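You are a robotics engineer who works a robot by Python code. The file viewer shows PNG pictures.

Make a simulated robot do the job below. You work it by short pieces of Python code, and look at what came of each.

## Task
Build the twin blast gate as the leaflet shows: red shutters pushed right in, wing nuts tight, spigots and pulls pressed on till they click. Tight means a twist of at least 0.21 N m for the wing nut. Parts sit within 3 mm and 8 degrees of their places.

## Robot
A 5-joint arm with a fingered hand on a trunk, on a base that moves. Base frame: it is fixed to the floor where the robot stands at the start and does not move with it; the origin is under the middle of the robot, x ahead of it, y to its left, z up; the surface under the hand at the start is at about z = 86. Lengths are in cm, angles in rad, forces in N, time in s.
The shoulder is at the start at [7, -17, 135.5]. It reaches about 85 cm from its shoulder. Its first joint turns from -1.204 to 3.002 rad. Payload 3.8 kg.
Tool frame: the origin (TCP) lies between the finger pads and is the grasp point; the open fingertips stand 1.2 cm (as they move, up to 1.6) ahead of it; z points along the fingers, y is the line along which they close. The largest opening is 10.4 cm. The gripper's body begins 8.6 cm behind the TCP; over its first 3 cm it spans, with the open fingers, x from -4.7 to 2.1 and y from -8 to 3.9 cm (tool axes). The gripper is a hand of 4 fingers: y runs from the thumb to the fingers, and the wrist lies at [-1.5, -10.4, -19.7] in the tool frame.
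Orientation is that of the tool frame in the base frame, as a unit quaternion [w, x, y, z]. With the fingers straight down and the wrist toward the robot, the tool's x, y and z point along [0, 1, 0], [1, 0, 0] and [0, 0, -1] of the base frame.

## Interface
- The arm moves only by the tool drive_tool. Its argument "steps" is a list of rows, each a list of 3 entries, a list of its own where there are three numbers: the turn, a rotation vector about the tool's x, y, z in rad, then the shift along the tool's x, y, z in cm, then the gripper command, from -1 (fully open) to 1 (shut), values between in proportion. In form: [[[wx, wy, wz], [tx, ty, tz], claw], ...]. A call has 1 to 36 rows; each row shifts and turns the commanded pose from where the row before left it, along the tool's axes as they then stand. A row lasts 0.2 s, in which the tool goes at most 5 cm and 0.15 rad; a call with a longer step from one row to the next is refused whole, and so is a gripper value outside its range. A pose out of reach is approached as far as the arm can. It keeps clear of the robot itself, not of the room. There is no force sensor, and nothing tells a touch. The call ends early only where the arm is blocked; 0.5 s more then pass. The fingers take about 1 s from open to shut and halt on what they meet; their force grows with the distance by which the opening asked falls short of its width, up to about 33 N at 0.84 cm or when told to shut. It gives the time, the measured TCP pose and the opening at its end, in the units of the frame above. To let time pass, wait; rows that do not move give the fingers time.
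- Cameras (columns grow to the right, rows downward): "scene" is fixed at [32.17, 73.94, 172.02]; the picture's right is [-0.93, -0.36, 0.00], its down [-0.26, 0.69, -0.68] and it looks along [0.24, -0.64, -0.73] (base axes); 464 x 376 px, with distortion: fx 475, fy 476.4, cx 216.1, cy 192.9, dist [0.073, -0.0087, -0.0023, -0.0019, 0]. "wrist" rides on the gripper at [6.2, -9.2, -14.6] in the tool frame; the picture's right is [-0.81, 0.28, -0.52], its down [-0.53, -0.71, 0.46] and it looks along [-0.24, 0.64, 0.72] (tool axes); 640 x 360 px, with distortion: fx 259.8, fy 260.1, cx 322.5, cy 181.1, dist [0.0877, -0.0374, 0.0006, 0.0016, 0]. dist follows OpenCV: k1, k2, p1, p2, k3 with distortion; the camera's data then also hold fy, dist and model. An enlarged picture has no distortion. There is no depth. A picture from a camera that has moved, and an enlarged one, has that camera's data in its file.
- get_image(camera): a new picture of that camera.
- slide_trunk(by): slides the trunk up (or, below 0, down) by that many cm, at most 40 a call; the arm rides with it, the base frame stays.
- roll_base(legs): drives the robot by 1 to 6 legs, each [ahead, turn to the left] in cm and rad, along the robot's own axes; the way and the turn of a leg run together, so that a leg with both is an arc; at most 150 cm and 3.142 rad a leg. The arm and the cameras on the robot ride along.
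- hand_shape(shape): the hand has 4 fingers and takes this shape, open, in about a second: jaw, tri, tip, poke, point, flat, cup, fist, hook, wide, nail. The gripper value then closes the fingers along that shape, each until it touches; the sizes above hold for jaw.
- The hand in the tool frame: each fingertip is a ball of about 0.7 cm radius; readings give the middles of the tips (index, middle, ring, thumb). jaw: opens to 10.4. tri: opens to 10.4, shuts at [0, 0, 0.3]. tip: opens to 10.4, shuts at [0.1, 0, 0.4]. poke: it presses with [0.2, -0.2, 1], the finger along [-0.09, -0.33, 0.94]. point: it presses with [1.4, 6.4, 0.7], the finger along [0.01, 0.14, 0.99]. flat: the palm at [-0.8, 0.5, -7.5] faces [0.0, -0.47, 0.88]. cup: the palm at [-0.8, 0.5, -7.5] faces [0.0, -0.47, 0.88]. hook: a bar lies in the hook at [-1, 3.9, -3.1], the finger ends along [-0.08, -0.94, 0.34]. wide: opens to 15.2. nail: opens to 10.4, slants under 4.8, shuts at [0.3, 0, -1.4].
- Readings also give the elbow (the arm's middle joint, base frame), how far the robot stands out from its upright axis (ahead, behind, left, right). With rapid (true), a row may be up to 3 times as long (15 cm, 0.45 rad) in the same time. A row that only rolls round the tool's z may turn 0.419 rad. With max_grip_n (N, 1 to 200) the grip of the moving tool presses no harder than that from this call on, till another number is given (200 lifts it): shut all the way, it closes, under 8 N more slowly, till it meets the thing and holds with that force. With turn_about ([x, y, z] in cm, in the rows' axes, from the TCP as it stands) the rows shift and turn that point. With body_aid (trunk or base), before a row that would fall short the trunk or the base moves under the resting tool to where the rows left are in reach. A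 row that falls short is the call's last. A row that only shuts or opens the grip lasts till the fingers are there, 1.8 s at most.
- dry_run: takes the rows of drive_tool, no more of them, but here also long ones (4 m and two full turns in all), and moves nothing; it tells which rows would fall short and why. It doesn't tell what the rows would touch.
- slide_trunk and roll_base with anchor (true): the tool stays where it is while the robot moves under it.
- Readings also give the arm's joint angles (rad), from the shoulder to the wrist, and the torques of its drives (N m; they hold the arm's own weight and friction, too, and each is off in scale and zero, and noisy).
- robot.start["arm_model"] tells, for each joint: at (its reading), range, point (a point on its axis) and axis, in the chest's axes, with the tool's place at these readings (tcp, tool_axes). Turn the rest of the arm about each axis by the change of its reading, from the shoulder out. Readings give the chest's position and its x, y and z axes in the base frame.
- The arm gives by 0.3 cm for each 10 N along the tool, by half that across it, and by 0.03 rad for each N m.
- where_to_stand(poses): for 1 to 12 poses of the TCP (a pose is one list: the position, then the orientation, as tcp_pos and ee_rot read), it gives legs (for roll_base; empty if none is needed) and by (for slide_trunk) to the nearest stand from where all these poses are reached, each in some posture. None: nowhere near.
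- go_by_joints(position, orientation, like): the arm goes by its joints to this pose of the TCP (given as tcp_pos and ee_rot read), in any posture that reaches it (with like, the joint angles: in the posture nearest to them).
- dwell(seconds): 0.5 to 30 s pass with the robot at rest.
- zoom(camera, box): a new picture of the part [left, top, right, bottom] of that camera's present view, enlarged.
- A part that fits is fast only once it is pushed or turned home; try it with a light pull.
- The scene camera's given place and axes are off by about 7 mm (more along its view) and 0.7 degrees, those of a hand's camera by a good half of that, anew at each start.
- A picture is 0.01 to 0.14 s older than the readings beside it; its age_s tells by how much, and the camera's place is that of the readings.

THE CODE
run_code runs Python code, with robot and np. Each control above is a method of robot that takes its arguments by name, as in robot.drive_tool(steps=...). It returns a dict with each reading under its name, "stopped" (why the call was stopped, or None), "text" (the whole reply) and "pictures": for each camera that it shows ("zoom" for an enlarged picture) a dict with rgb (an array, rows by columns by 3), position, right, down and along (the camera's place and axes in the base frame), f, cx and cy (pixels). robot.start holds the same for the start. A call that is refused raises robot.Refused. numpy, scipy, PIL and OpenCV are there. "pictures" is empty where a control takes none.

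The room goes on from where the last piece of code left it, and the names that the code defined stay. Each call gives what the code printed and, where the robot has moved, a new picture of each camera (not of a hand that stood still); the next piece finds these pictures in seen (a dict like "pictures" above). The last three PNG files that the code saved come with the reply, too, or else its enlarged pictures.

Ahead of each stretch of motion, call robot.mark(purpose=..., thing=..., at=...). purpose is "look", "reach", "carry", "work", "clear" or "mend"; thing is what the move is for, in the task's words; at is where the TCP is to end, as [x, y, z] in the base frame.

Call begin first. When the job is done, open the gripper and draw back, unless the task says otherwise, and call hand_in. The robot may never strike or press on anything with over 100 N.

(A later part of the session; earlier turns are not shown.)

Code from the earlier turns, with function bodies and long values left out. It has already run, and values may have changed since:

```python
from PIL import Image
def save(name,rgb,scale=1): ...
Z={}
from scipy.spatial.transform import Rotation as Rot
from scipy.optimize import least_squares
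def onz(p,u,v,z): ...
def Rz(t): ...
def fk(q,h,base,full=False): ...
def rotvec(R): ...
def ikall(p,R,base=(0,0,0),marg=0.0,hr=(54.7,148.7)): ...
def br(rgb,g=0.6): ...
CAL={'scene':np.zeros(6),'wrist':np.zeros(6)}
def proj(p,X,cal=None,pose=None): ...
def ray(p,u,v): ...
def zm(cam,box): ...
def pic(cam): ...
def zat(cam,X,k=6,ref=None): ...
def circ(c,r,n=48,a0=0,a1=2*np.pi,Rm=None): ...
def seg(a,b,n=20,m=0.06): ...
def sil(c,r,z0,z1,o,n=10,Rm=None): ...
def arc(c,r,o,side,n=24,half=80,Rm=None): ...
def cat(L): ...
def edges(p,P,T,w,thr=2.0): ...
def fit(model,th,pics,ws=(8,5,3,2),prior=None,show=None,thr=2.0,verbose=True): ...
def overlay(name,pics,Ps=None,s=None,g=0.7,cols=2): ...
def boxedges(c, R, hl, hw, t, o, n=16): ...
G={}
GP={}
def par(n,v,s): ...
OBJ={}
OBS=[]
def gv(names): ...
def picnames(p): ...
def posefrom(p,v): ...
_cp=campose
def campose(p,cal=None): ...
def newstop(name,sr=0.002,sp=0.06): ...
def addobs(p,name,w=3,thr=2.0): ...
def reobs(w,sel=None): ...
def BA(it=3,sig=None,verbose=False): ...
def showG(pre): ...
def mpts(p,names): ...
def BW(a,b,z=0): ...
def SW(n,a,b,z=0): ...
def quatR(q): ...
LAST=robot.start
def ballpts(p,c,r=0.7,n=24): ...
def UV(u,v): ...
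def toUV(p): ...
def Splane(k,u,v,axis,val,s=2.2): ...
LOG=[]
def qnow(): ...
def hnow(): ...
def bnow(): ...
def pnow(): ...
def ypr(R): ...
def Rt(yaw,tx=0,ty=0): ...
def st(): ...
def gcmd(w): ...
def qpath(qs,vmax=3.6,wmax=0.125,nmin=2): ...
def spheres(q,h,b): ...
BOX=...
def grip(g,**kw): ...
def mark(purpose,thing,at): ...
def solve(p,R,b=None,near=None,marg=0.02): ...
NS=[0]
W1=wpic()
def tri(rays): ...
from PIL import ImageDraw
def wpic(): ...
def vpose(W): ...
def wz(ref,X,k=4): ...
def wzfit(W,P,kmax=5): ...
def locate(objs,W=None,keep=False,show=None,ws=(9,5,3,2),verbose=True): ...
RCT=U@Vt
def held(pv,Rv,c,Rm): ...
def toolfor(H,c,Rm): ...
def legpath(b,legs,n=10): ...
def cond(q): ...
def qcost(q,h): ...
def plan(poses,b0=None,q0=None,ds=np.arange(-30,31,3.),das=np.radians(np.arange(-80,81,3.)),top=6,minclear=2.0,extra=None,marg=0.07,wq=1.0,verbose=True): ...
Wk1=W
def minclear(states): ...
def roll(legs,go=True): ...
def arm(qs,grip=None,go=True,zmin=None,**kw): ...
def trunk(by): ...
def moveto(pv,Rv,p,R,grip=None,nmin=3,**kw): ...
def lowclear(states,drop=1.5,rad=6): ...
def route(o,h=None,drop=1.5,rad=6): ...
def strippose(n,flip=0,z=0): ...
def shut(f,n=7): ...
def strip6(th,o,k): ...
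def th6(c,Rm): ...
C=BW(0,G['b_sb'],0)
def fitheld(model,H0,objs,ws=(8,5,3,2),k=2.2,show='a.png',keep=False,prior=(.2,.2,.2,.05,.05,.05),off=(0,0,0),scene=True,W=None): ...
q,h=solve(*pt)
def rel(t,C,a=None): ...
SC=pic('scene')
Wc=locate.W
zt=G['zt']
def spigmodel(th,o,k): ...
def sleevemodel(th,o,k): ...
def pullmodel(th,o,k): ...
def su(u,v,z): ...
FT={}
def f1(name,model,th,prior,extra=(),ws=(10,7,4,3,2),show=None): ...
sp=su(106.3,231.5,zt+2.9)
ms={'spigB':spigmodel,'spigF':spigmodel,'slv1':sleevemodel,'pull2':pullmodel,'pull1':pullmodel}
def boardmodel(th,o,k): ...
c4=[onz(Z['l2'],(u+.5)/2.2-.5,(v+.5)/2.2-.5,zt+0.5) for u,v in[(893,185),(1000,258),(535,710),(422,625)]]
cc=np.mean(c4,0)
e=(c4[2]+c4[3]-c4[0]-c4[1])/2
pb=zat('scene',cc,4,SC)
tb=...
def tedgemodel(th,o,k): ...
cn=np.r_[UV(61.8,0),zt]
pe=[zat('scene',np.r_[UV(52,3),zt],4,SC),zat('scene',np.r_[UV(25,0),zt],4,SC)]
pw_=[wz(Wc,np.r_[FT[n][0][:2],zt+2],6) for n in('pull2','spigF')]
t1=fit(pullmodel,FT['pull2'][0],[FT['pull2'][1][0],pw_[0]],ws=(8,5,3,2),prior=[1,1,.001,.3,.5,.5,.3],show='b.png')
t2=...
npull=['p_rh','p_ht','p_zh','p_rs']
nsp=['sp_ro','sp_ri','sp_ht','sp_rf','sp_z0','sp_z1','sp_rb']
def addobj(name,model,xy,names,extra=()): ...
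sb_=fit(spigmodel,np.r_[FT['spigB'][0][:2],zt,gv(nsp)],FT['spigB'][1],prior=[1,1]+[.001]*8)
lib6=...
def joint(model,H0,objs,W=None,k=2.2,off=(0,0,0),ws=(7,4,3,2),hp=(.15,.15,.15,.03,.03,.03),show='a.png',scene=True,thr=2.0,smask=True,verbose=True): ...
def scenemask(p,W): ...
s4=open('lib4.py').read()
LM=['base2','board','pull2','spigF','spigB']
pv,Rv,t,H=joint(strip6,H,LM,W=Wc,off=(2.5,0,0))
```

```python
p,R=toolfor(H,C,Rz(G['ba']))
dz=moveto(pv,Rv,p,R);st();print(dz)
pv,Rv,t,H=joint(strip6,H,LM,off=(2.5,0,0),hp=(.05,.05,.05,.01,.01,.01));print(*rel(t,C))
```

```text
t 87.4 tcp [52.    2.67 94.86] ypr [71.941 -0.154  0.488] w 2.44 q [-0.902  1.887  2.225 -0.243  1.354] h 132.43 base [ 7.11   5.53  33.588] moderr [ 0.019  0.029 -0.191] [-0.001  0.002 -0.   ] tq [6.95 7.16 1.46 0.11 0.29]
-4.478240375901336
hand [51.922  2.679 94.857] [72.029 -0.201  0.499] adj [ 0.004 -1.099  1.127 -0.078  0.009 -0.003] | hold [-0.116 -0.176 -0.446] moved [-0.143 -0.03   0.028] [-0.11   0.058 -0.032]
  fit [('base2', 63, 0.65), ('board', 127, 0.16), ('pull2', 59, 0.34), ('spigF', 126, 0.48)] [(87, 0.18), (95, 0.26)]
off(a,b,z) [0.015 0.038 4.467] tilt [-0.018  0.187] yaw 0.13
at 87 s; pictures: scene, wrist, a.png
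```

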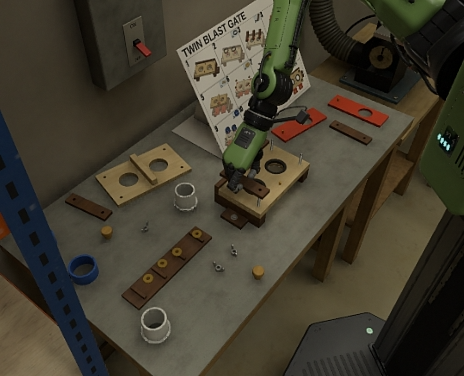

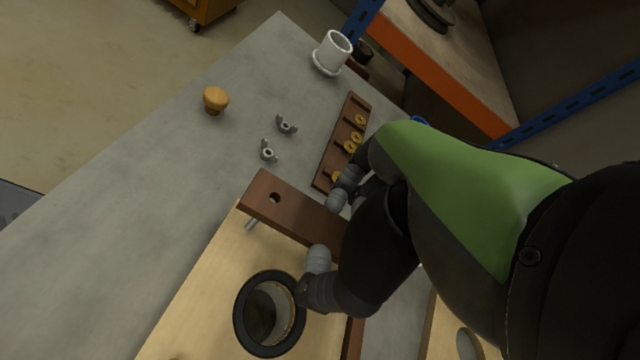

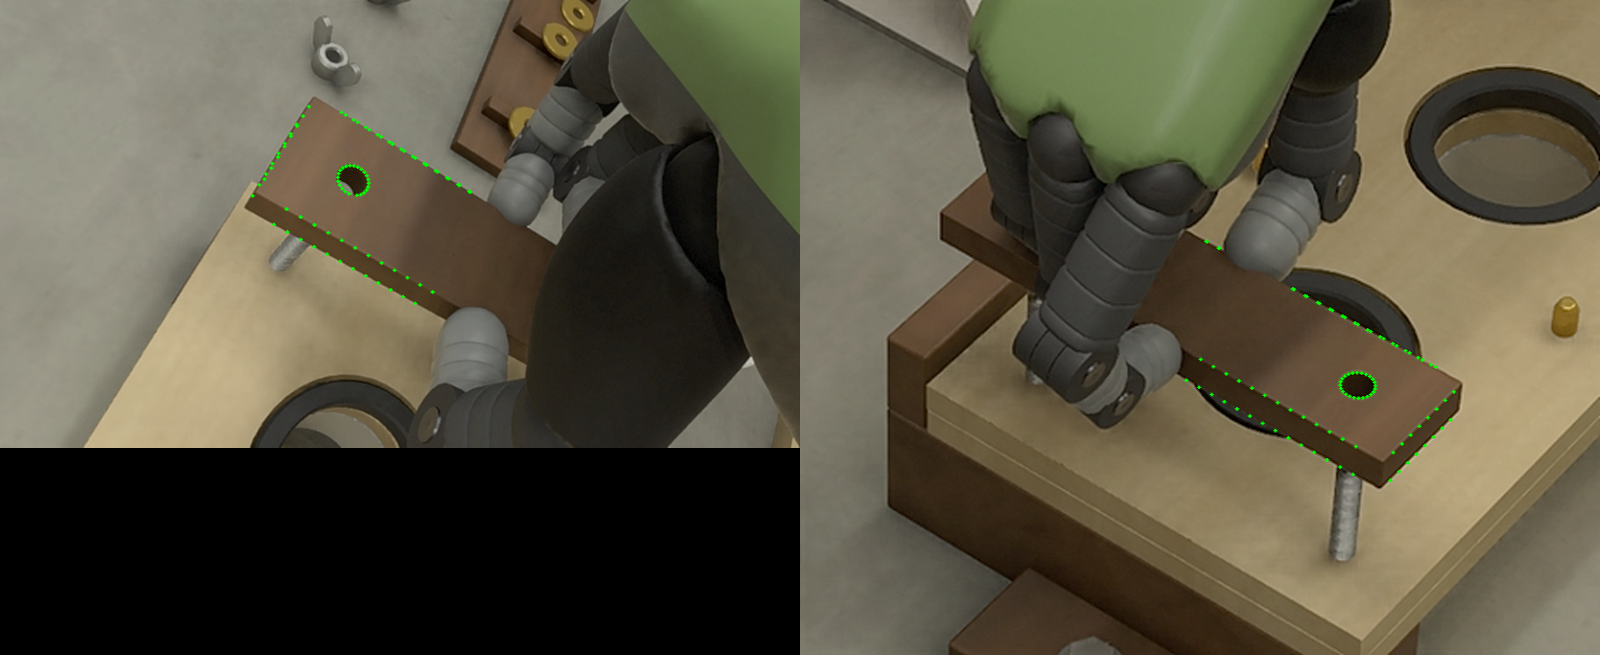

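```python
for w_ in (Wk1,Wc,joint.W):
    print(w_['Rtool'].T@(w_['position']-w_['tcp']),np.degrees(rotvec(w_['Rtool']@quatR([r for r in LOG if np.allclose(r['tcp_pos'],w_['tcp'])][-1]['ee_rot']).T)))
save('a.png',np.hstack([br(Wc['rgb'][150:290,220:380]),br(joint.W['rgb'][150:290,220:380]),np.clip(128+3*(Wc['rgb'][150:290,220:380].astype(int)-joint.W['rgb'][150:290,220:380]),0,255).astype(np.uint8)]),3.4)
```

```text
[  6.116  -9.158 -14.779] [0.067 0.049 0.065]
[  6.349  -9.274 -14.647] [ 0.074 -0.075  0.05 ]
[  6.201  -9.319 -14.64 ] [0.047 0.059 0.024]
at 87 s; pictures: a.png
```

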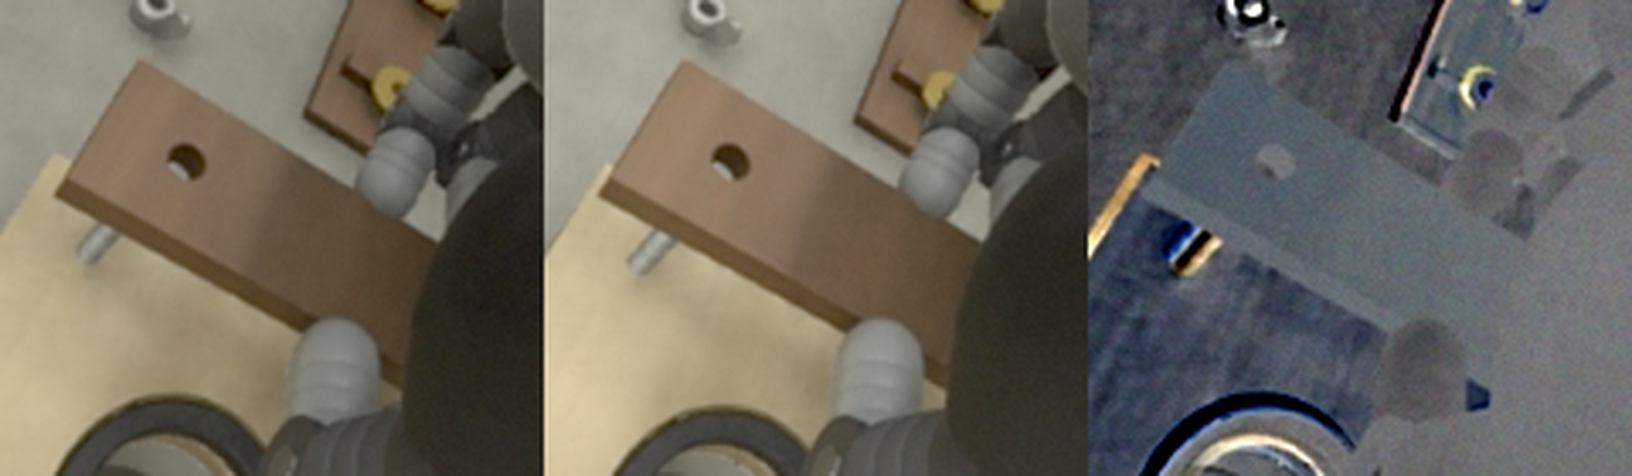

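```python
ALLP={}
for o in OBS:
    if o['p']['cam']=='wrist': ALLP[o['p']['stop']]=o['p']
for nm,v in list(globals().items()):
    if isinstance(v,dict) and v.get('cam')=='wrist' and 'stop' in v: ALLP[v['stop']]=v
offs=[]
for s,p in ALLP.items():
    Rc=_cp(p,np.zeros(6))[1];Rtl=Rc@RCT.T;offs.append(Rtl.T@(p['position']-p['tcp']))
offs=np.array(offs);CT=offs.mean(0);print(len(offs),CT,offs.std(0))
CT=np.clip(CT,[6.15,-9.25,-14.65],[6.25,-9.15,-14.55])
def wpic():
    p=pic('wrist');key=(tuple(LAST['tcp_pos']),tuple(LAST['ee_rot']),LAST['time_s'])
    Rc=_cp(p,np.zeros(6))[1];p['Rtool']=Rc@RCT.T;p['tcp']=np.array(p['position'])-p['Rtool']@CT;p['tcpread']=pnow()
    if getattr(wpic,'key',None)!=key:
        NS[0]+=1;newstop(str(NS[0]),0.0015,0.08);wpic.key=key
    p['stop']=str(NS[0]);p['ft']=LAST['fingertips'];return p
for s in sorted(ALLP,key=int):
    p=ALLP[s];o_,R_=posefrom(p,gv(picnames(p)));o0,R0=_cp(p,CAL['wrist']);dR=R_@R0.T
    Rtl=dR@_cp(p,np.zeros(6))[1]@RCT.T;cam_nom=o_-dR@(o0-p['position'])
    print(s,'read',p['tcp'],'vis',cam_nom-Rtl@CT,'adj',gv(picnames(p)[6:])*[1e3,1e3,1e3,1,1,1])
```

```text
21 [  6.216  -9.237 -14.641] [0.105 0.083 0.089]
0 read [ 49.96 -32.36 102.93] vis [ 50.093 -32.322 102.911] adj [-0.491 -0.305  0.442  0.048 -0.045 -0.047]
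1 read [ 33.23 -23.24  99.59] vis [ 33.199 -23.404  99.579] adj [-1.065 -0.383 -1.608 -0.015  0.051 -0.023]
2 read [ 33.32 -23.37  87.39] vis [ 33.279 -23.399  87.317] adj [ 0.931 -1.074  0.026  0.018 -0.027  0.035]
3 read [ 33.33 -23.4   87.35] vis [ 33.281 -23.45   87.288] adj [-0.404 -0.216 -0.015  0.008 -0.046  0.043]
4 read [ 34.76 -30.15  89.29] vis [ 34.72  -30.116  89.309] adj [-0.022  1.65  -0.455  0.045 -0.044 -0.022]
5 read [ 34.77 -30.05  87.25] vis [ 34.813 -30.004  87.162] adj [ 1.068  1.516  1.053 -0.017  0.111 -0.058]
6 read [ 34.79 -30.16  96.81] vis [ 34.79  -30.112  96.951] adj [ 0.921  0.343  2.086 -0.081  0.05  -0.089]
7 read [ 34.85 -30.01  87.75] vis [ 34.796 -30.065  87.628] adj [ 0.492  0.585 -1.201  0.033 -0.054  0.036]
9 read [ 34.77 -30.07  87.18] vis [ 34.736 -30.101  87.341] adj [0. 0. 0. 0. 0. 0.]
10 read [ 34.61 -30.03  97.22] vis [ 34.699 -30.128  97.316] adj [-0.127 -0.204 -0.374 -0.127 -0.027  0.095]
11 read [47.94 -9.9  94.44] vis [48.073 -9.96  94.48 ] adj [ 0.67  -0.275 -1.258  0.029 -0.023  0.074]
12 read [48.21 -9.99 93.2 ] vis [48.309 -9.983 93.225] adj [ 0.396 -0.117  0.917  0.017  0.049  0.097]
13 read [ 48.09  -9.91 100.36] vis [ 48.249 -10.027 100.38 ] adj [ 0.313 -0.221 -0.232 -0.022 -0.002 -0.002]
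14 read [ 70.36  23.28 101.16] vis [ 70.432  23.379 101.274] adj [-0.214 -0.093 -0.134 -0.051  0.07  -0.023]
28 read [50.54 -1.99 91.93] vis [50.602 -1.981 91.907] adj [ 0.088  0.044 -0.017 -0.043  0.007  0.024]
29 read [50.67 -1.58 91.44] vis [50.575 -1.601 91.423] adj [ 0.183  0.293 -0.652  0.041  0.03  -0.018]
31 read [50.63 -1.71 98.8 ] vis [50.589 -1.723 98.76 ] adj [ 0.194 -0.812 -0.849  0.107 -0.038  0.011]
32 read [ 48.36  32.26 101.68] vis [ 48.32   32.137 101.664] adj [ 0.064  0.644 -0.112 -0.004 -0.022  0.029]
33 read [48.35 32.31 85.33] vis [48.217 32.138 85.309] adj [0. 0. 0. 0. 0. 0.]
35 read [52.25  2.41 94.65] vis [52.125  2.398 94.683] adj [-0.71  -0.643  1.039  0.013 -0.018  0.027]
36 read [52.    2.67 94.86] vis [51.91   2.596 94.855] adj [ 0.004 -1.099  1.127 -0.078  0.009 -0.003]
at 87 s; pictures: none, as the robot has not moved
```

```python
wpic.key=None
pv,Rv,t,H=joint(strip6,H,LM,off=(2.5,0,0),hp=(.15,.15,.15,.01,.01,.01),show=None);print(*rel(t,C))
trunk(-2.0);st()
pv,Rv,t,H2=joint(strip6,H,LM,off=(2.5,0,0),hp=(.05,.05,.05,.01,.01,.01));print(*rel(t,C))
```

```text
hand [51.897  2.599 94.85 ] [72.008 -0.212  0.476] adj [ 0.059 -1.541  0.756 -0.091  0.011 -0.008] | hold [-0.102 -0.096 -0.45 ] moved [ 0.014  0.081 -0.004] [ 0.009 -0.083  0.015]
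  fit [('base2', 62, 0.47), ('board', 128, 0.13), ('pull2', 59, 0.3), ('spigF', 126, 0.48)] [(88, 0.16), (95, 0.2)]
off(a,b,z) [0.003 0.035 4.465] tilt [-0.016  0.081] yaw 0.09
t 88.4 tcp [52.04  2.7  92.82] ypr [71.941 -0.154  0.488] w 2.44 q [-0.902  1.888  2.224 -0.241  1.356] h 130.22 base [ 7.07   5.56  33.588] moderr [ 0.092  0.022 -0.026] [-0.001  0.001 -0.   ] tq [7.45 7.33 1.54 0.09 0.27]
hand [51.951  2.618 92.898] [71.997 -0.172  0.466] adj [-0.417 -2.22   0.633  0.033 -0.075 -0.012] | hold [-0.098 -0.107 -0.46 ] moved [ 0.004 -0.011 -0.01 ] [ 0.034 -0.052  0.081]
  fit [('base2', 41, 0.44), ('board', 138, 0.15), ('pull2', 58, 0.45), ('spigF', 125, 0.51)] [(89, 0.28), (95, 0.23)]
off(a,b,z) [0.044 0.059 2.523] tilt [-0.09   0.019] yaw -0.0
at 88 s; pictures: scene, wrist, a.png
```

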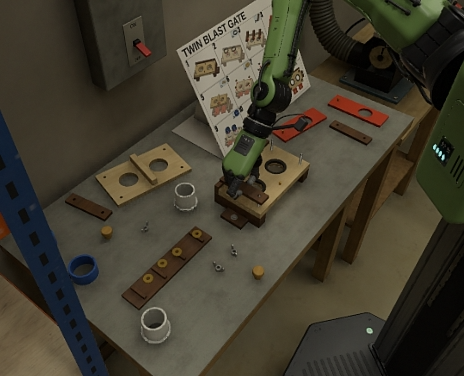

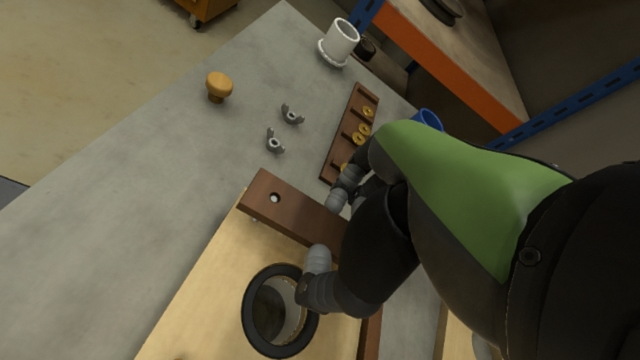

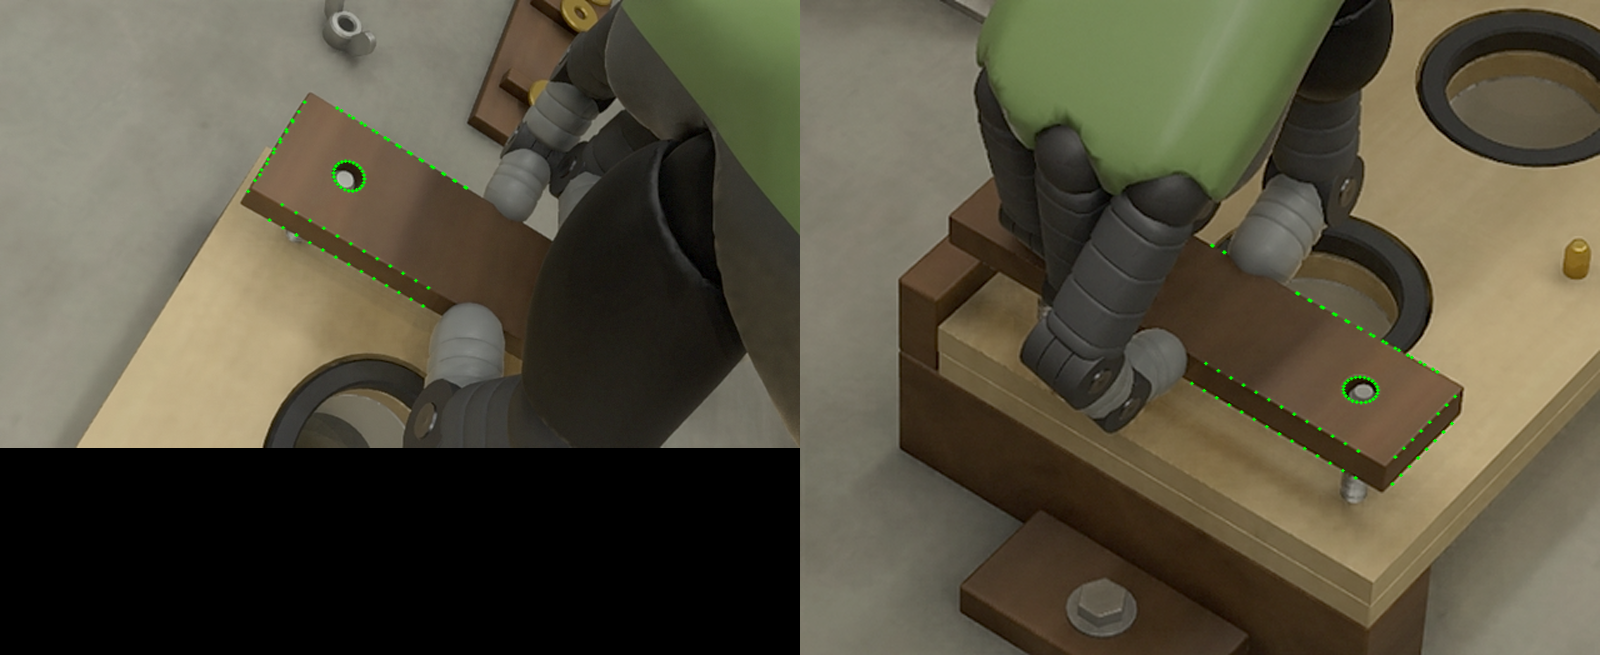

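```python
trunk(-2.42);st()
mark('clear','spacer strip',pnow()+[0,0,8])
grip(gcmd(4.1))
res=plan([strippose('stripL',0,-0.55),strippose('stripL',1,-0.55)],top=6,ds=np.arange(-20,41,2.),das=np.radians(np.arange(-20,70,2.)))
for o in res[:6]: route(o,h=hnow()+8,drop=0)
```

```text
t 89.3 tcp [51.89  2.72 90.4 ] ypr [71.94  -0.267  0.506] w 2.44 q [-0.902  1.887  2.225 -0.241  1.354] h 127.89 base [ 7.11   5.52  33.588] moderr [-0.052  0.069 -0.118] [ 0.     0.    -0.002] tq [6.81 6.65 1.09 0.25 0.2 ]
c 7.06 d 2 a 34 pose 0 [82.  0.  0.] [-0.912  1.754  0.71   1.013  1.555] h 113.8 uv [ 11. -26.] hd 68 cond [2.3 6.7] clear 2.3 swbox
c 7.08 d 2 a 32 pose 0 [82.  0.  0.] [-0.904  1.803  0.737  1.008  1.577] h 112.5 uv [ 11. -26.] hd 66 cond [2.3 6.8] clear 2.3 swbox
c 7.16 d 2 a 36 pose 0 [82.  0.  0.] [-0.919  1.706  0.678  1.023  1.535] h 114.9 uv [ 11. -26.] hd 70 cond [2.3 6.6] clear 2.3 swbox
c 7.25 d 4 a 44 pose 0 [82.  0.  0.] [-0.93   1.484  0.551  1.066  1.424] h 120.4 uv [ 13. -26.] hd 78 cond [2.3 6.1] clear 2.3 swbox
c 7.37 d 2 a 38 pose 0 [82.  0.  0.] [-0.923  1.661  0.641  1.038  1.517] h 115.8 uv [ 11. -26.] hd 72 cond [2.4 6.6] clear 2.3 swbox
c 7.41 d 2 a 30 pose 0 [82.  0.  0.] [-0.894  1.854  0.759  1.01   1.601] h 111.0 uv [ 11. -26.] hd 64 cond [2.3 7.1] clear 2.3 swbox
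roll first 2.3 swbox (4.3, 'asm') | arm first -4.6 leaflet (2.6, 'asm') | z at end 107.4
roll first 2.3 swbox (4.3, 'asm') | arm first -4.5 leaflet (2.8, 'asm') | z at end 108.7
roll first 2.3 swbox (4.3, 'asm') | arm first -4.6 lever (2.3, 'asm') | z at end 106.3
roll first 2.3 swbox (3.1, 'spigF') | arm first -4.6 lever (1.0, 'asm') | z at end 100.8
roll first 2.3 swbox (4.3, 'spigF') | arm first -4.6 lever (2.1, 'asm') | z at end 105.4
roll first 2.3 swbox (4.3, 'asm') | arm first -4.0 swbox (3.1, 'asm') | z at end 110.2
at 91 s; pictures: scene, wrist
```

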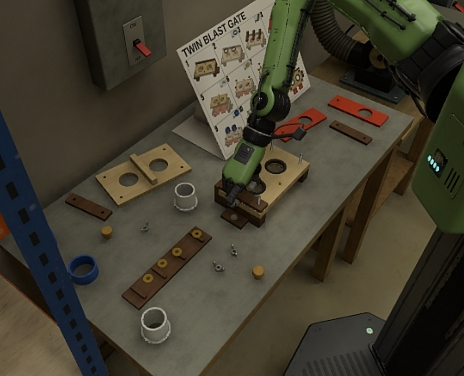

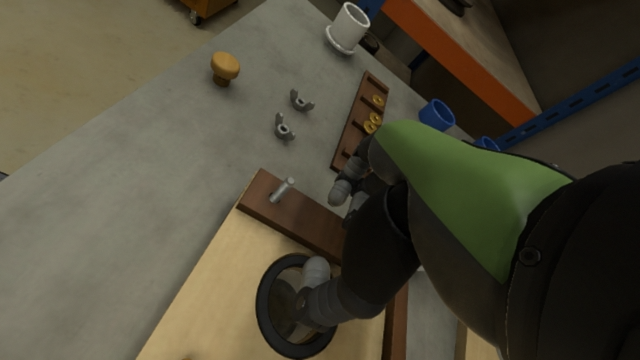

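```python
def plan2(poses,first=np.radians(np.arange(-60,61,6.)),ds=np.arange(-30,31,3.),last=(0,),top=5,minclear_=3.0,pen=None,wq=1.0,marg=0.07,b0=None,q0=None,vmax=-25.0):
    b0=bnow() if b0 is None else b0;q0=qnow() if q0 is None else q0;out=[]
    for a1 in first:
      for d in ds:
        for a2 in last:
            legs=[l for l in[(0,a1),(d,a2)] if abs(l[0])+abs(l[1])>1e-6]
            B=legpath(b0,legs,3) if legs else [b0]
            if any(toUV(b)[1]>vmax or not -8<toUV(b)[0]<45 for b in B): continue
            b=B[-1]
            for k,(p,R) in enumerate(poses):
                for q,h in ikall(p,R,b,marg=marg,hr=(100,141)):
                    out.append([qcost(q,h)+0.04*abs(d)+0.8*(abs(a1)+abs(a2))+wq*np.linalg.norm(q-q0)+0.4*len(legs)+(pen[k] if pen else 0),legs,None,k,q,h,b])
    out.sort(key=lambda x:x[0]);res=[]
    for o in out:
        m,who=minclear([(o[4],o[5],o[6]),(o[4],o[5]+8,o[6])])
        if m<minclear_: continue
        res.append(o);print('c %.2f'%o[0],[(round(float(d)),round(np.degrees(a))) for d,a in o[1]],'pose',o[3],ypr(poses[o[3]][1]).round(0),o[4],'h %.1f'%o[5],'uv',toUV(o[6]).round(0),'hd %.0f'%np.degrees(o[6][2]),'cond',np.round(cond(o[4]),1),'clear %.1f'%m,who)
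        if len(res)>=top: break
    return res
def states(legs,q,first,h=None,q0=None,b0=None):
    h=hnow() if h is None else h;q0=qnow() if q0 is None else q0;b0=bnow() if b0 is None else b0
    B=legpath(b0,legs,16) if legs else [b0];Q=qpath(np.vstack([q0,np.atleast_2d(q)]),1.2,0.05)
    return [(q0,h,b) for b in B]+[(x,h,B[-1]) for x in Q] if first=='roll' else [(x,h,B[0]) for x in Q]+[(Q[-1],h,b) for b in B]
def route(legs,q,h=None,drop=0,rad=6,q0=None,b0=None):
    out=[]
    for f in('roll','arm'):
        S_=states(legs,q,f,h,q0,b0);m,who=minclear(S_);out.append('%s first: %.1f %s %s'%(f,m,who,lowclear(S_,drop,rad)))
    print(' | '.join(out),'| z end %.1f'%fk(*S_[-1])[0][2])
p,R=strippose('stripL',0,-0.55)
poses=[(p,R@Rot.from_rotvec([0,np.radians(ty),0]).as_matrix()) for ty in(0,-8,8)]
res=plan2(poses,first=np.radians(np.arange(20,70,3.)),ds=np.arange(0,36,3.),pen=[0,0.6,0.6],top=8)
for o in res[:4]: route(o[1],o[4],h=hnow()+7)
```

```text
c 4.22 [(0, 29), (9, 0)] pose 1 [82. -0. -8.] [-0.912  1.64   1.002  0.664  1.289] h 122.8 uv [ 18. -25.] hd 63 cond [1.1 4. ] clear 3.7 swbox
c 4.33 [(0, 26), (6, 0)] pose 1 [82. -0. -8.] [-0.894  1.79   1.037  0.663  1.398] h 118.3 uv [ 15. -25.] hd 60 cond [1.1 4.3] clear 3.7 swbox
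c 4.44 [(0, 29), (6, 0)] pose 1 [82. -0. -8.] [-0.904  1.715  0.983  0.683  1.364] h 120.0 uv [ 15. -26.] hd 63 cond [1.2 4.3] clear 3.7 swbox
c 4.59 [(0, 23), (6, 0)] pose 1 [82. -0. -8.] [-0.88   1.869  1.083  0.652  1.437] h 116.2 uv [ 15. -25.] hd 57 cond [1.3 4.4] clear 3.7 swbox
c 4.61 [(0, 32), (9, 0)] pose 1 [82. -0. -8.] [-0.915  1.573  0.929  0.705  1.263] h 123.9 uv [ 18. -26.] hd 66 cond [1.2 4.1] clear 3.7 swbox
c 4.63 [(0, 32), (12, 0)] pose 1 [82. -0. -8.] [-0.919  1.506  0.923  0.71   1.195] h 126.1 uv [ 21. -25.] hd 66 cond [1.1 3.9] clear 3.7 swbox
c 4.76 [(0, 32), (6, 0)] pose 1 [82. -0. -8.] [-0.91   1.644  0.922  0.712  1.334] h 121.4 uv [ 15. -26.] hd 66 cond [1.3 4.3] clear 3.7 swbox
c 4.93 [(0, 29), (3, 0)] pose 1 [82. -0. -8.] [-0.897  1.794  0.947  0.721  1.444] h 116.7 uv [ 12. -26.] hd 63 cond [1.3 4.8] clear 3.7 swbox
roll first: 3.7 swbox (3.1, 'spigF') | arm first: -4.6 lever (0.5, 'asm') | z end 97.4
roll first: 3.7 swbox (3.3, 'asm') | arm first: -4.6 lever (1.7, 'asm') | z end 101.9
roll first: 3.7 swbox (3.3, 'asm') | arm first: -4.6 lever (1.2, 'asm') | z end 100.2
roll first: 3.7 swbox (3.3, 'asm') | arm first: -4.6 lever (2.2, 'asm') | z end 104.0
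at 91 s; pictures: none, as the robot has not moved
```

```python
save('a.png',br(W1['rgb'][0:140,440:640],0.5),6)
def uvz(X): return np.r_[toUV(X),X[2]]
sr_=lambda u,v:ray(Z['wall'],(u+.5)/2.2-.5,(v+.5)/2.2-.5)
print(proj(W1,np.array([np.r_[UV(25,54),105.8],np.r_[UV(4.8,54),105.7],np.r_[UV(16.2,48),113.4],np.r_[UV(25,59),105.8]]))*6-[440*6,0])
```

```text
[[ 534.571  512.414]
 [ 874.653 1028.594]
 [ 907.811  437.504]
 [ 608.144  568.123]]
at 91 s; pictures: a.png
```

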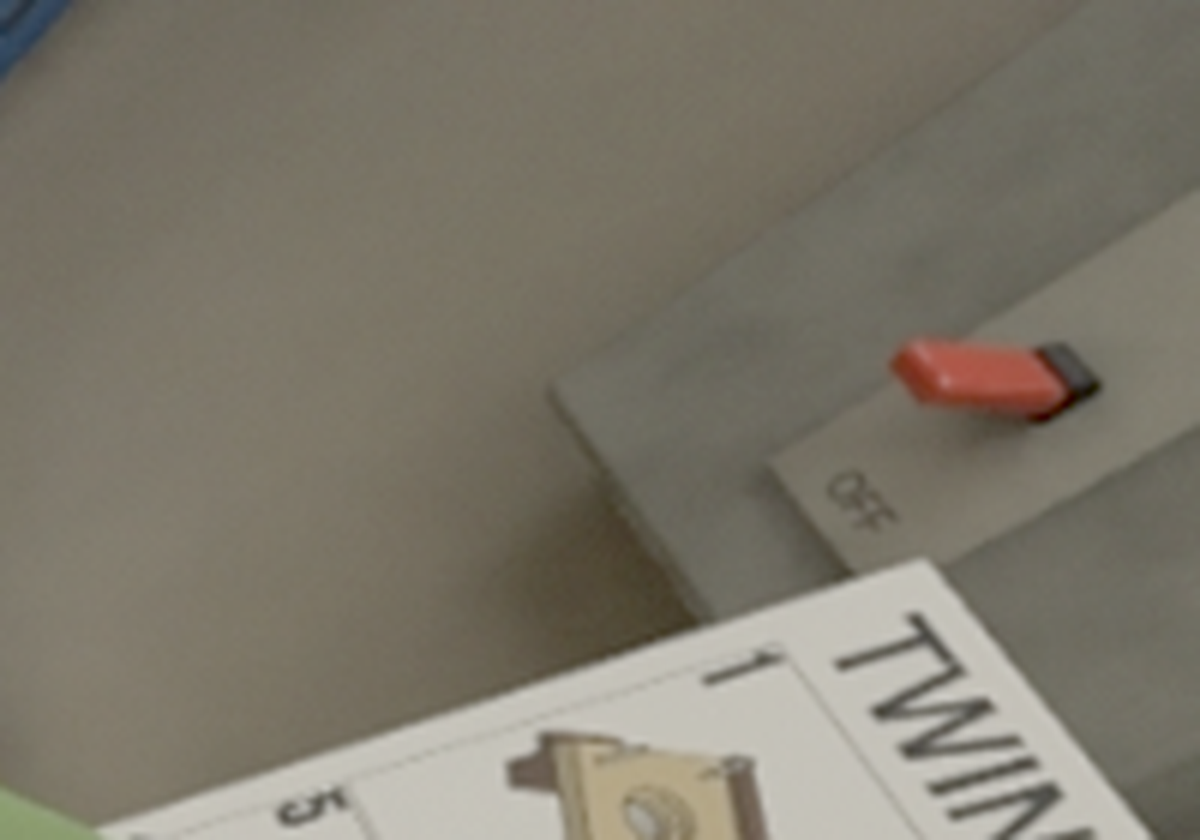

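```python
w6=lambda u,v:ray(W1,(u+.5)/6-.5+440,(v+.5)/6-.5)
for nm,a,b in[('corner',(550,388),(240,465)),('plate corner',(770,462),(354,345)),('lever tip',(915,368),(452,280)),('pivot',(1062,380),(390,220)),('leaflet top',(925,560),(572,281))]:
    X_,e=tri([w6(*a),sr_(*b)]);print(nm,uvz(X_),e)
X_,e=tri([w6(550,388),sr_(240,465)]);c_=uvz(X_)
print('back',Splane('wall',168,428,'u',c_[0]),'right',Splane('wall',542,283,'v',c_[1]))
```

```text
corner [ 26.762  51.19  108.174] [0.04, 0.04]
plate corner [ 19.742  50.758 110.989] [0.01, 0.01]
lever tip [ 17.067  46.797 114.372] [0.096, 0.096]
pivot [ 16.986  50.408 116.041] [0.024, 0.024]
leaflet top [ 11.357  45.142 112.39 ] [0.007, 0.007]
back [ 26.762  55.968 108.089] right [  7.325  51.19  108.077]
at 91 s; pictures: none, as the robot has not moved
```

```python
BOX['wall']=([-200,56,0],[200,90,250]);BOX['swbox']=([7.2,51,108],[26.9,60,150]);BOX['lever']=([15.8,46.2,113.5],[18.2,51,117.5])
poses=[(p,R@Rot.from_rotvec([0,np.radians(ty),0]).as_matrix()) for ty in(-8,-12,-16)]
res=plan2(poses,first=np.radians(np.arange(20,70,3.)),ds=np.arange(0,36,3.),pen=[0,0.3,0.8],top=8,minclear_=1.5)
for o in res[:4]: route(o[1],o[4],h=hnow()+7)
o=res[0];C_,r_=spheres(o[4],o[5],o[6]);print(np.c_[C_,r_].round(1))
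```

```text
c 3.79 [(0, 29), (9, 0)] pose 2 [ 82.   0. -16.] [-0.875  1.571  1.118  0.444  1.136] h 125.5 uv [ 18. -25.] hd 63 cond [0.8 3.5] clear 2.4 swbox
c 3.83 [(0, 32)] pose 2 [ 82.   0. -16.] [-0.884  1.741  1.015  0.513  1.347] h 118.9 uv [  9. -27.] hd 66 cond [1.1 4.3] clear 2.4 swbox
c 3.83 [(0, 29), (6, 0)] pose 2 [ 82.   0. -16.] [-0.876  1.652  1.111  0.451  1.218] h 122.9 uv [ 15. -26.] hd 63 cond [0.9 3.7] clear 2.4 swbox
c 3.89 [(0, 26), (6, 0)] pose 2 [ 82.   0. -16.] [-0.872  1.732  1.168  0.428  1.257] h 121.1 uv [ 15. -25.] hd 60 cond [1.  3.8] clear 2.4 swbox
c 3.95 [(0, 29), (3, 0)] pose 2 [ 82.   0. -16.] [-0.877  1.736  1.09   0.472  1.302] h 120.0 uv [ 12. -26.] hd 63 cond [1. 4.] clear 2.4 swbox
c 3.97 [(0, 29)] pose 2 [ 82.   0. -16.] [-0.878  1.823  1.05   0.512  1.389] h 116.7 uv [  9. -27.] hd 63 cond [1.2 4.5] clear 2.4 swbox
c 3.98 [(0, 23), (6, 0)] pose 2 [ 82.   0. -16.] [-0.863  1.815  1.217  0.414  1.301] h 119.0 uv [ 15. -25.] hd 57 cond [1.1 3.8] clear 2.4 swbox
c 3.99 [(0, 35)] pose 2 [ 82.   0. -16.] [-0.886  1.661  0.973  0.522  1.308] h 120.8 uv [  9. -27.] hd 69 cond [1.2 4.3] clear 2.4 swbox
roll first: 2.4 swbox (3.1, 'spigF') | arm first: -4.6 leaflet (0.2, 'asm') | z end 94.7
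roll first: 2.4 swbox (3.3, 'asm') | arm first: -4.6 lever (1.5, 'asm') | z end 101.3
roll first: 2.4 swbox (3.3, 'asm') | arm first: -4.6 leaflet (0.9, 'asm') | z end 97.3
roll first: 2.4 swbox (3.3, 'asm') | arm first: -4.4 leaflet (1.5, 'asm') | z end 99.1
[[ 39.1  45.   95.3   4.6]
 [ 35.5  44.5  99.6   4.6]
 [ 44.7  44.7  92.9   3.3]
 [ 30.7  37.2  98.7   3. ]
 [ 31.4  43.9 104.7   6. ]
 [ 38.2  45.6  89.2   2. ]
 [ 46.8  45.4  88.5   2.6]
 [ 28.2  39.6 109.3   5.5]
 [ 25.   35.2 114.    5.5]
 [ 21.7  30.8 118.6   5.5]
 [ 18.5  26.5 123.3   7. ]
 [ 19.8  15.3 124.    6.5]
 [ 21.    4.2 124.8   6.5]]
at 91 s; pictures: none, as the robot has not moved
```

```python
R0_=Rt(np.degrees(G['stripLa'])+90);R=R0_@Rot.from_rotvec([0,np.radians(-12),0]).as_matrix()
NAIL=np.array([0.05,0,-0.55])
p=SW('stripL',-2.0,0)-R@NAIL
res=plan2([(p,R)],first=np.radians(np.arange(20,70,2.)),ds=np.arange(0,36,2.),top=6,minclear_=2.5)
for o in res[:3]: route(o[1],o[4],h=hnow()+7)
Hp=held(p,R,SW('stripL',0,0),Rz(G['stripLa']));C=BW(0,0,0);pt=toolfor(Hp,C,Rz(G['ba']));o=res[0]
r2=plan([pt],b0=o[6],q0=o[4],top=4)
for x in r2[:3]: route([(x[1],x[2])],x[4],h=x[5]+8,q0=o[4],b0=o[6])
```

```text
c 2.81 [(0, 32)] pose 0 [ 82.  -0. -12.] [-0.895  1.736  1.04   0.541  1.385] h 119.9 uv [  9. -27.] hd 66 cond [1.  4.2] clear 2.8 swbox
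c 2.92 [(0, 34)] pose 0 [ 82.  -0. -12.] [-0.898  1.684  1.012  0.547  1.36 ] h 121.2 uv [  9. -27.] hd 68 cond [1.1 4.1] clear 2.8 swbox
c 2.92 [(0, 30), (8, 0)] pose 0 [ 82.  -0. -12.] [-0.897  1.575  1.115  0.487  1.196] h 126.0 uv [ 17. -25.] hd 64 cond [0.8 3.5] clear 2.8 swbox
c 2.93 [(0, 28), (8, 0)] pose 0 [ 82.  -0. -12.] [-0.896  1.624  1.159  0.465  1.218] h 125.0 uv [ 17. -25.] hd 62 cond [0.9 3.5] clear 2.8 swbox
c 2.94 [(0, 30)] pose 0 [ 82.  -0. -12.] [-0.89   1.79   1.064  0.539  1.412] h 118.5 uv [  9. -27.] hd 64 cond [1.1 4.3] clear 2.8 swbox
c 2.94 [(0, 30), (6, 0)] pose 0 [ 82.  -0. -12.] [-0.895  1.627  1.112  0.491  1.248] h 124.3 uv [ 15. -26.] hd 64 cond [0.9 3.6] clear 2.8 swbox
roll first: 2.8 swbox (3.3, 'asm') | arm first: -4.6 lever (1.3, 'asm') | z end 100.3
roll first: 2.8 swbox (3.3, 'asm') | arm first: -4.9 lever (0.9, 'asm') | z end 99.0
roll first: 2.8 swbox (2.9, 'spigF') | arm first: -4.5 leaflet (-0.2, 'asm') | z end 94.2
c 3.14 d -6 a -26 pose 0 [ 72.   0. -12.] [-0.955  1.377  2.206 -0.448  0.799] h 134.6 uv [  4. -29.] hd 40 cond [0.8 4.7] clear 15.7 leaflet
c 3.22 d -9 a -20 pose 0 [ 72.   0. -12.] [-0.941  1.283  2.144 -0.448  0.79 ] h 136.4 uv [  1. -29.] hd 46 cond [0.9 4.6] clear 15.7 leaflet
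c 3.22 d -9 a -23 pose 0 [ 72.   0. -12.] [-0.936  1.409  2.201 -0.476  0.875] h 134.0 uv [  1. -29.] hd 43 cond [0.8 4.8] clear 15.7 leaflet
c 3.24 d -6 a -29 pose 0 [ 72.   0. -12.] [-0.942  1.502  2.258 -0.471  0.884] h 132.3 uv [  4. -29.] hd 37 cond [0.8 4.9] clear 15.7 leaflet
roll first: -4.1 lever (2.1, 'asm') | arm first: 2.8 swbox (4.1, 'asm') | z end 98.3
roll first: -3.3 lever (2.7, 'asm') | arm first: 2.8 swbox (4.1, 'asm') | z end 98.3
roll first: -4.6 lever (2.2, 'asm') | arm first: 2.8 swbox (4.1, 'asm') | z end 98.3
at 91 s; pictures: none, as the robot has not moved
```

```python
trunk(6.5)
mark('reach','spacer strip',p)
roll([(0,np.radians(32))])
q,h=solve(p,R);arm(q,vmax=3.2);st()
pv,Rv=locate(['stripL','board'],keep=True,show='a.png');print(Rv.T@(p-pv),p-pv,np.degrees(rotvec(R@Rv.T)),LAST['fingertips']);Wfar=locate.W
save('b.png',br(zm('wrist',[200,130,440,265])['rgb'],0.5),2)
```

```text
Traceback (most recent call last):
  File "code98", line 4, in <module>
    q,h=solve(p,R);arm(q,vmax=3.2);st()
                   ~~~^^^^^^^^^^^^
  File "code72", line 26, in arm
    assert min(zs)>=(min(zs[0],zs[-1])-1.0 if zmin is None else zmin),('arm dips',min(zs),zs[0],zs[-1])
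           ^^^^^^^^^^^^^^^^^^^^^^^^^^^^^^^^^^^^^^^^^^^^^^^^^^^^^^^^^^
AssertionError: ('arm dips', np.float64(95.00921913343856), np.float64(96.96564845072635), np.float64(99.80569406258664))
at 95 s; pictures: scene, wrist
```

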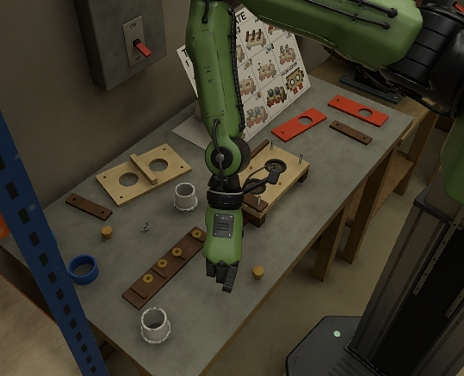

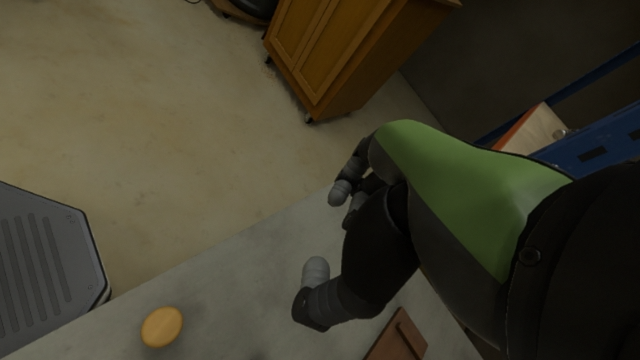

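```python
print(lowclear(states([],q,'roll'),0,6))
arm(q,vmax=3.2,zmin=94);st()
pv,Rv=locate(['stripL','board'],keep=True,show='a.png');print(Rv.T@(p-pv),p-pv,np.degrees(rotvec(R@Rv.T)),LAST['fingertips']);Wfar=locate.W
save('b.png',br(zm('wrist',[200,130,440,265])['rgb'],0.5),2)
```

```text
(6.6, 'pull1')
t 98.0 tcp [84.71 14.63 99.87] ypr [ 81.828  -0.147 -11.731] w 4.19 q [-0.892  1.737  1.037  0.548  1.386] h 134.29 base [ 7.18   5.52  65.431] moderr [ 0.028 -0.093 -0.02 ] [-0.     0.002 -0.001] tq [ 5.96 11.83 -2.73 -0.12  0.29]
vis [84.583 14.783 99.809] [ 81.888  -0.166 -11.69 ] adj [ 1.088 -1.311 -0.692 -0.016  0.115 -0.088] n [('stripL', 192), ('board', 104)] med 0.26 inl 1.00
[ 2.914 -0.004 14.179] [  0.024   0.035 -14.476] [-0.209 -0.283  0.004] [[0.13, 2.85, -1.36], [-0.95, -0.39, -4.69], [-2.48, -0.7, -5.62], [0.06, -2.87, -1.46]]
at 98 s; pictures: scene, wrist, a.png, b.png
```

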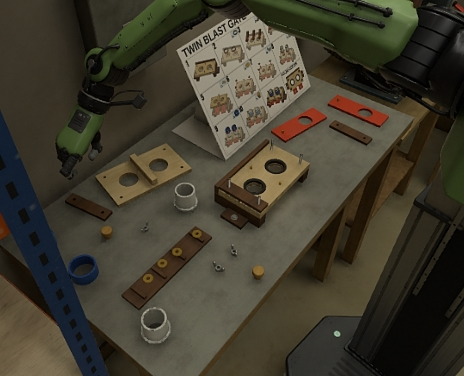

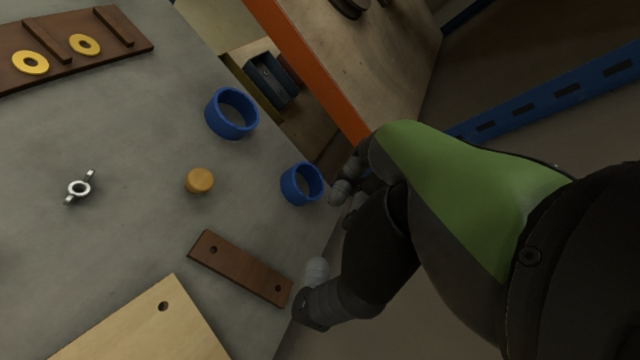

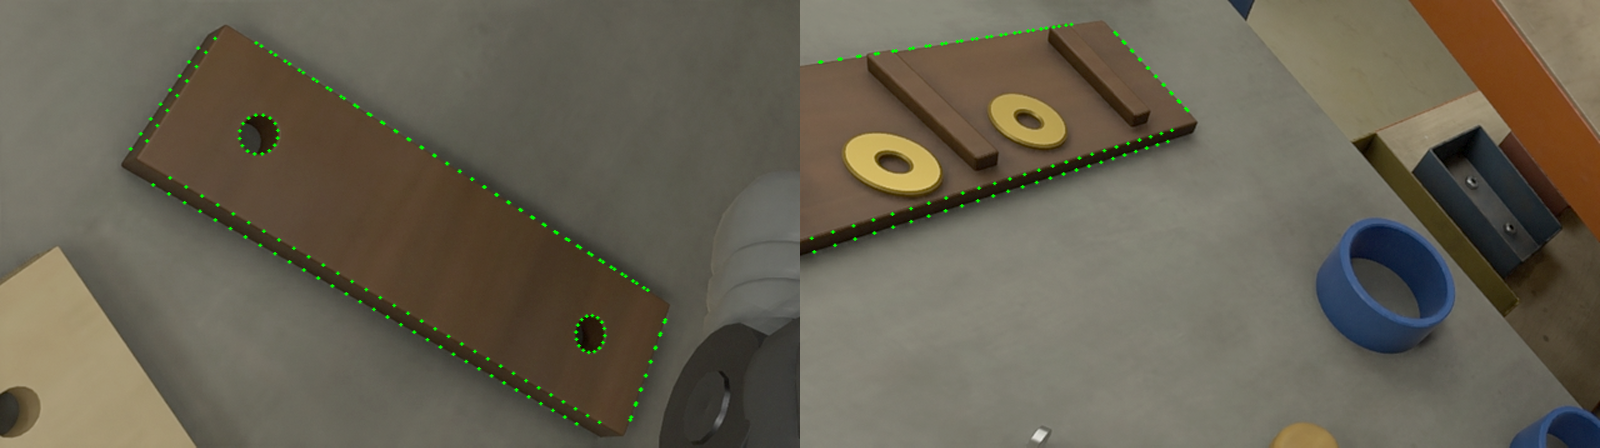

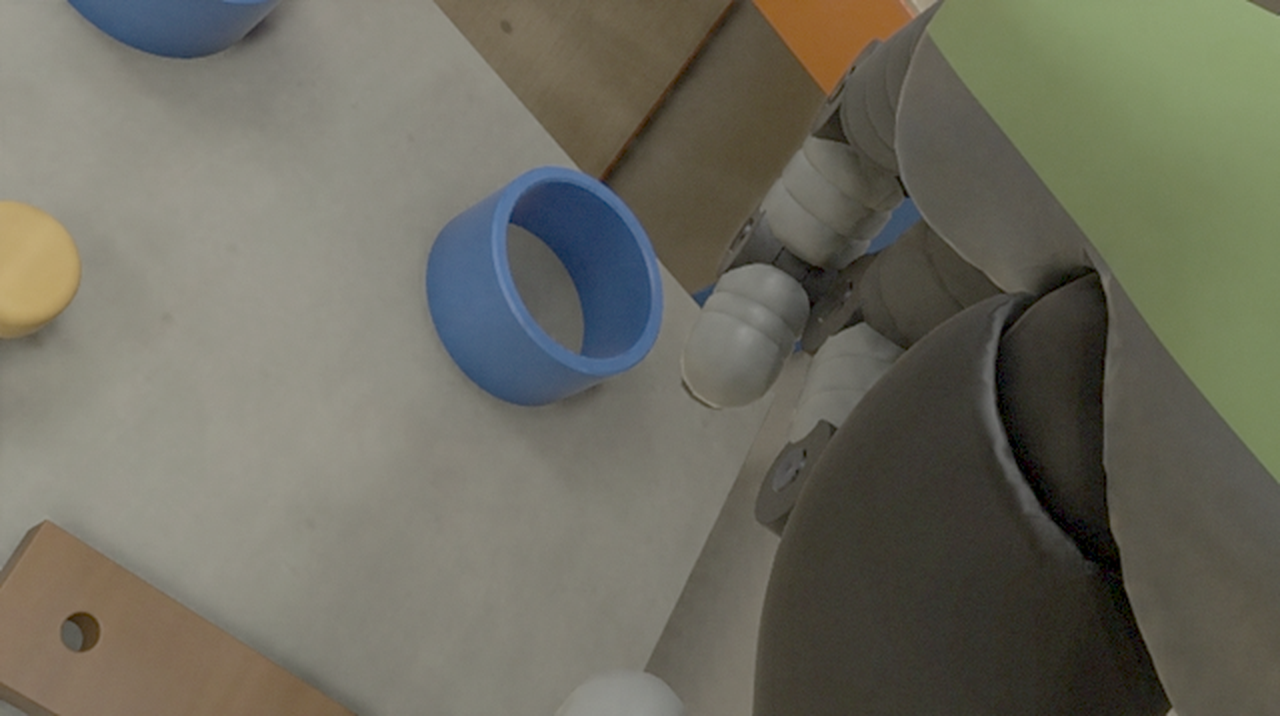

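```python
zt=G['zt']
STORE={}
for nm,(u,v),k in[('slv1',(232,113),5),('slv2',(302,184),5),('pull1',(200,180),6),('nut1',(79,188),6),('w3',(30,62),6),('w4',(85,45),6),('cover',(150,320),3)]:
    o_,d_=ray(Wfar,u,v);STORE.setdefault(nm,[]).append(wz(Wfar,o_+25*d_,k))
SC=pic('scene')
for nm,(u,v),k in[('slv1',(82,268),6),('pull1',(106,232),6),('nut1',(145,228),6),('nut2',(234,250),6),('nut3',(218,267),6),('cover',(143,174),4),('w1',(190,245),6),('w3',(157,272),6)]:
    o_,d_=ray(SC,u,v);STORE.setdefault(nm+'S',[]).append(zat('scene',o_+100*d_,k,SC))
trunk(p[2]-pv[2]+0.03);st()
pv,Rv=locate(['stripL','board']);print(p-pv,LAST['fingertips']);W=locate.W
overlay('a.png',[wz(W,p,2.2),zat('scene',p,6)],g=0.5)
```

```text
t 100.2 tcp [84.97 14.97 85.65] ypr [ 81.884   0.407 -12.113] w 4.17 q [-0.902  1.752  1.031  0.548  1.396] h 119.74 base [ 7.14   5.67  65.449] moderr [ 0.101 -0.063  0.075] [ 0.001  0.    -0.   ] tq [ 3.6   8.62 -1.72  0.09  0.35]
vis [84.746 14.958 85.69 ] [ 81.853   0.404 -11.991] adj [ 0.119  0.252 -0.127 -0.083  0.148  0.134] n [('stripL', 80), ('board', 0)] med 0.11 inl 0.99
[-0.139 -0.14  -0.357] [[0.13, 2.85, -1.36], [-0.95, -0.39, -4.69], [-2.48, -0.7, -5.62], [0.03, -2.84, -1.44]]
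at 100 s; pictures: scene, wrist, a.png
```

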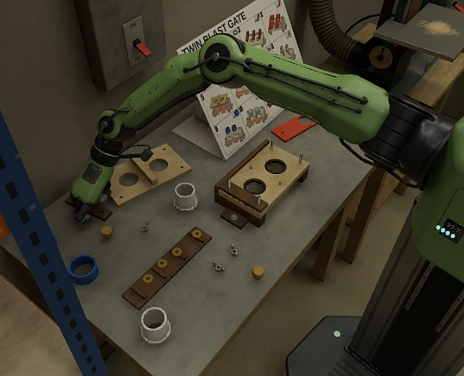

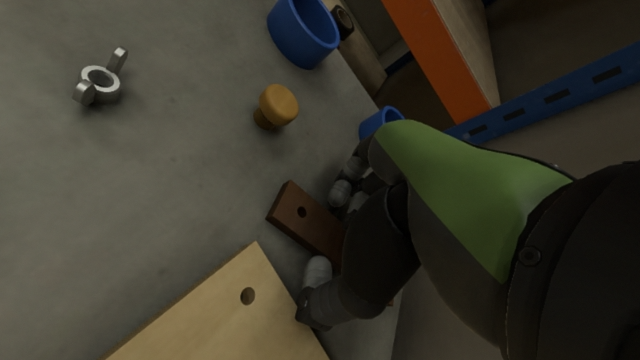

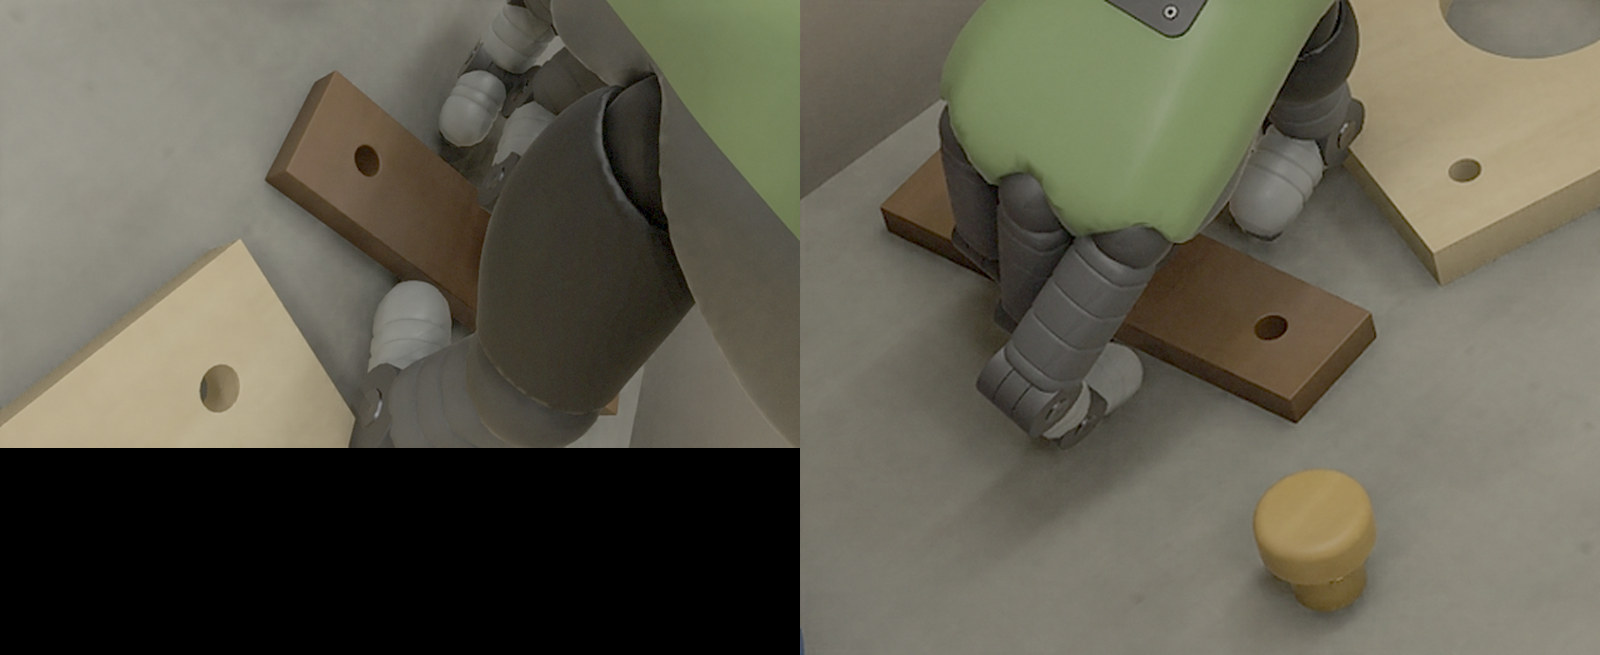

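```python
shut(10,8);st();print(LAST['fingertips'])
pv,Rv=locate(['board','stripL']);print(p-pv);W=locate.W
overlay('a.png',[wz(W,p,2.2),zat('scene',p,6)],g=0.5)
```

```text
t 102.7 tcp [84.63 14.79 85.41] ypr [ 81.806   0.063 -11.974] w 2.43 q [-0.894  1.74   1.037  0.546  1.388] h 119.74 base [ 7.14   5.62  65.431] moderr [-0.054 -0.074  0.04 ] [-0.002 -0.    -0.001] tq [ 5.92 11.48 -2.24  0.01  0.26]
[[0.19, 1.99, -1.35], [-0.89, -0.18, -5.91], [-2.5, -0.44, -6.59], [0.2, -2.11, -1.47]]
vis [84.647 14.922 85.502] [ 81.762  -0.022 -11.755] adj [ 0.1    0.886 -0.585 -0.009  0.19  -0.012] n [('board', 0), ('stripL', 67)] med 0.11 inl 1.00
[-0.04  -0.104 -0.169]
at 103 s; pictures: scene, wrist, a.png
```

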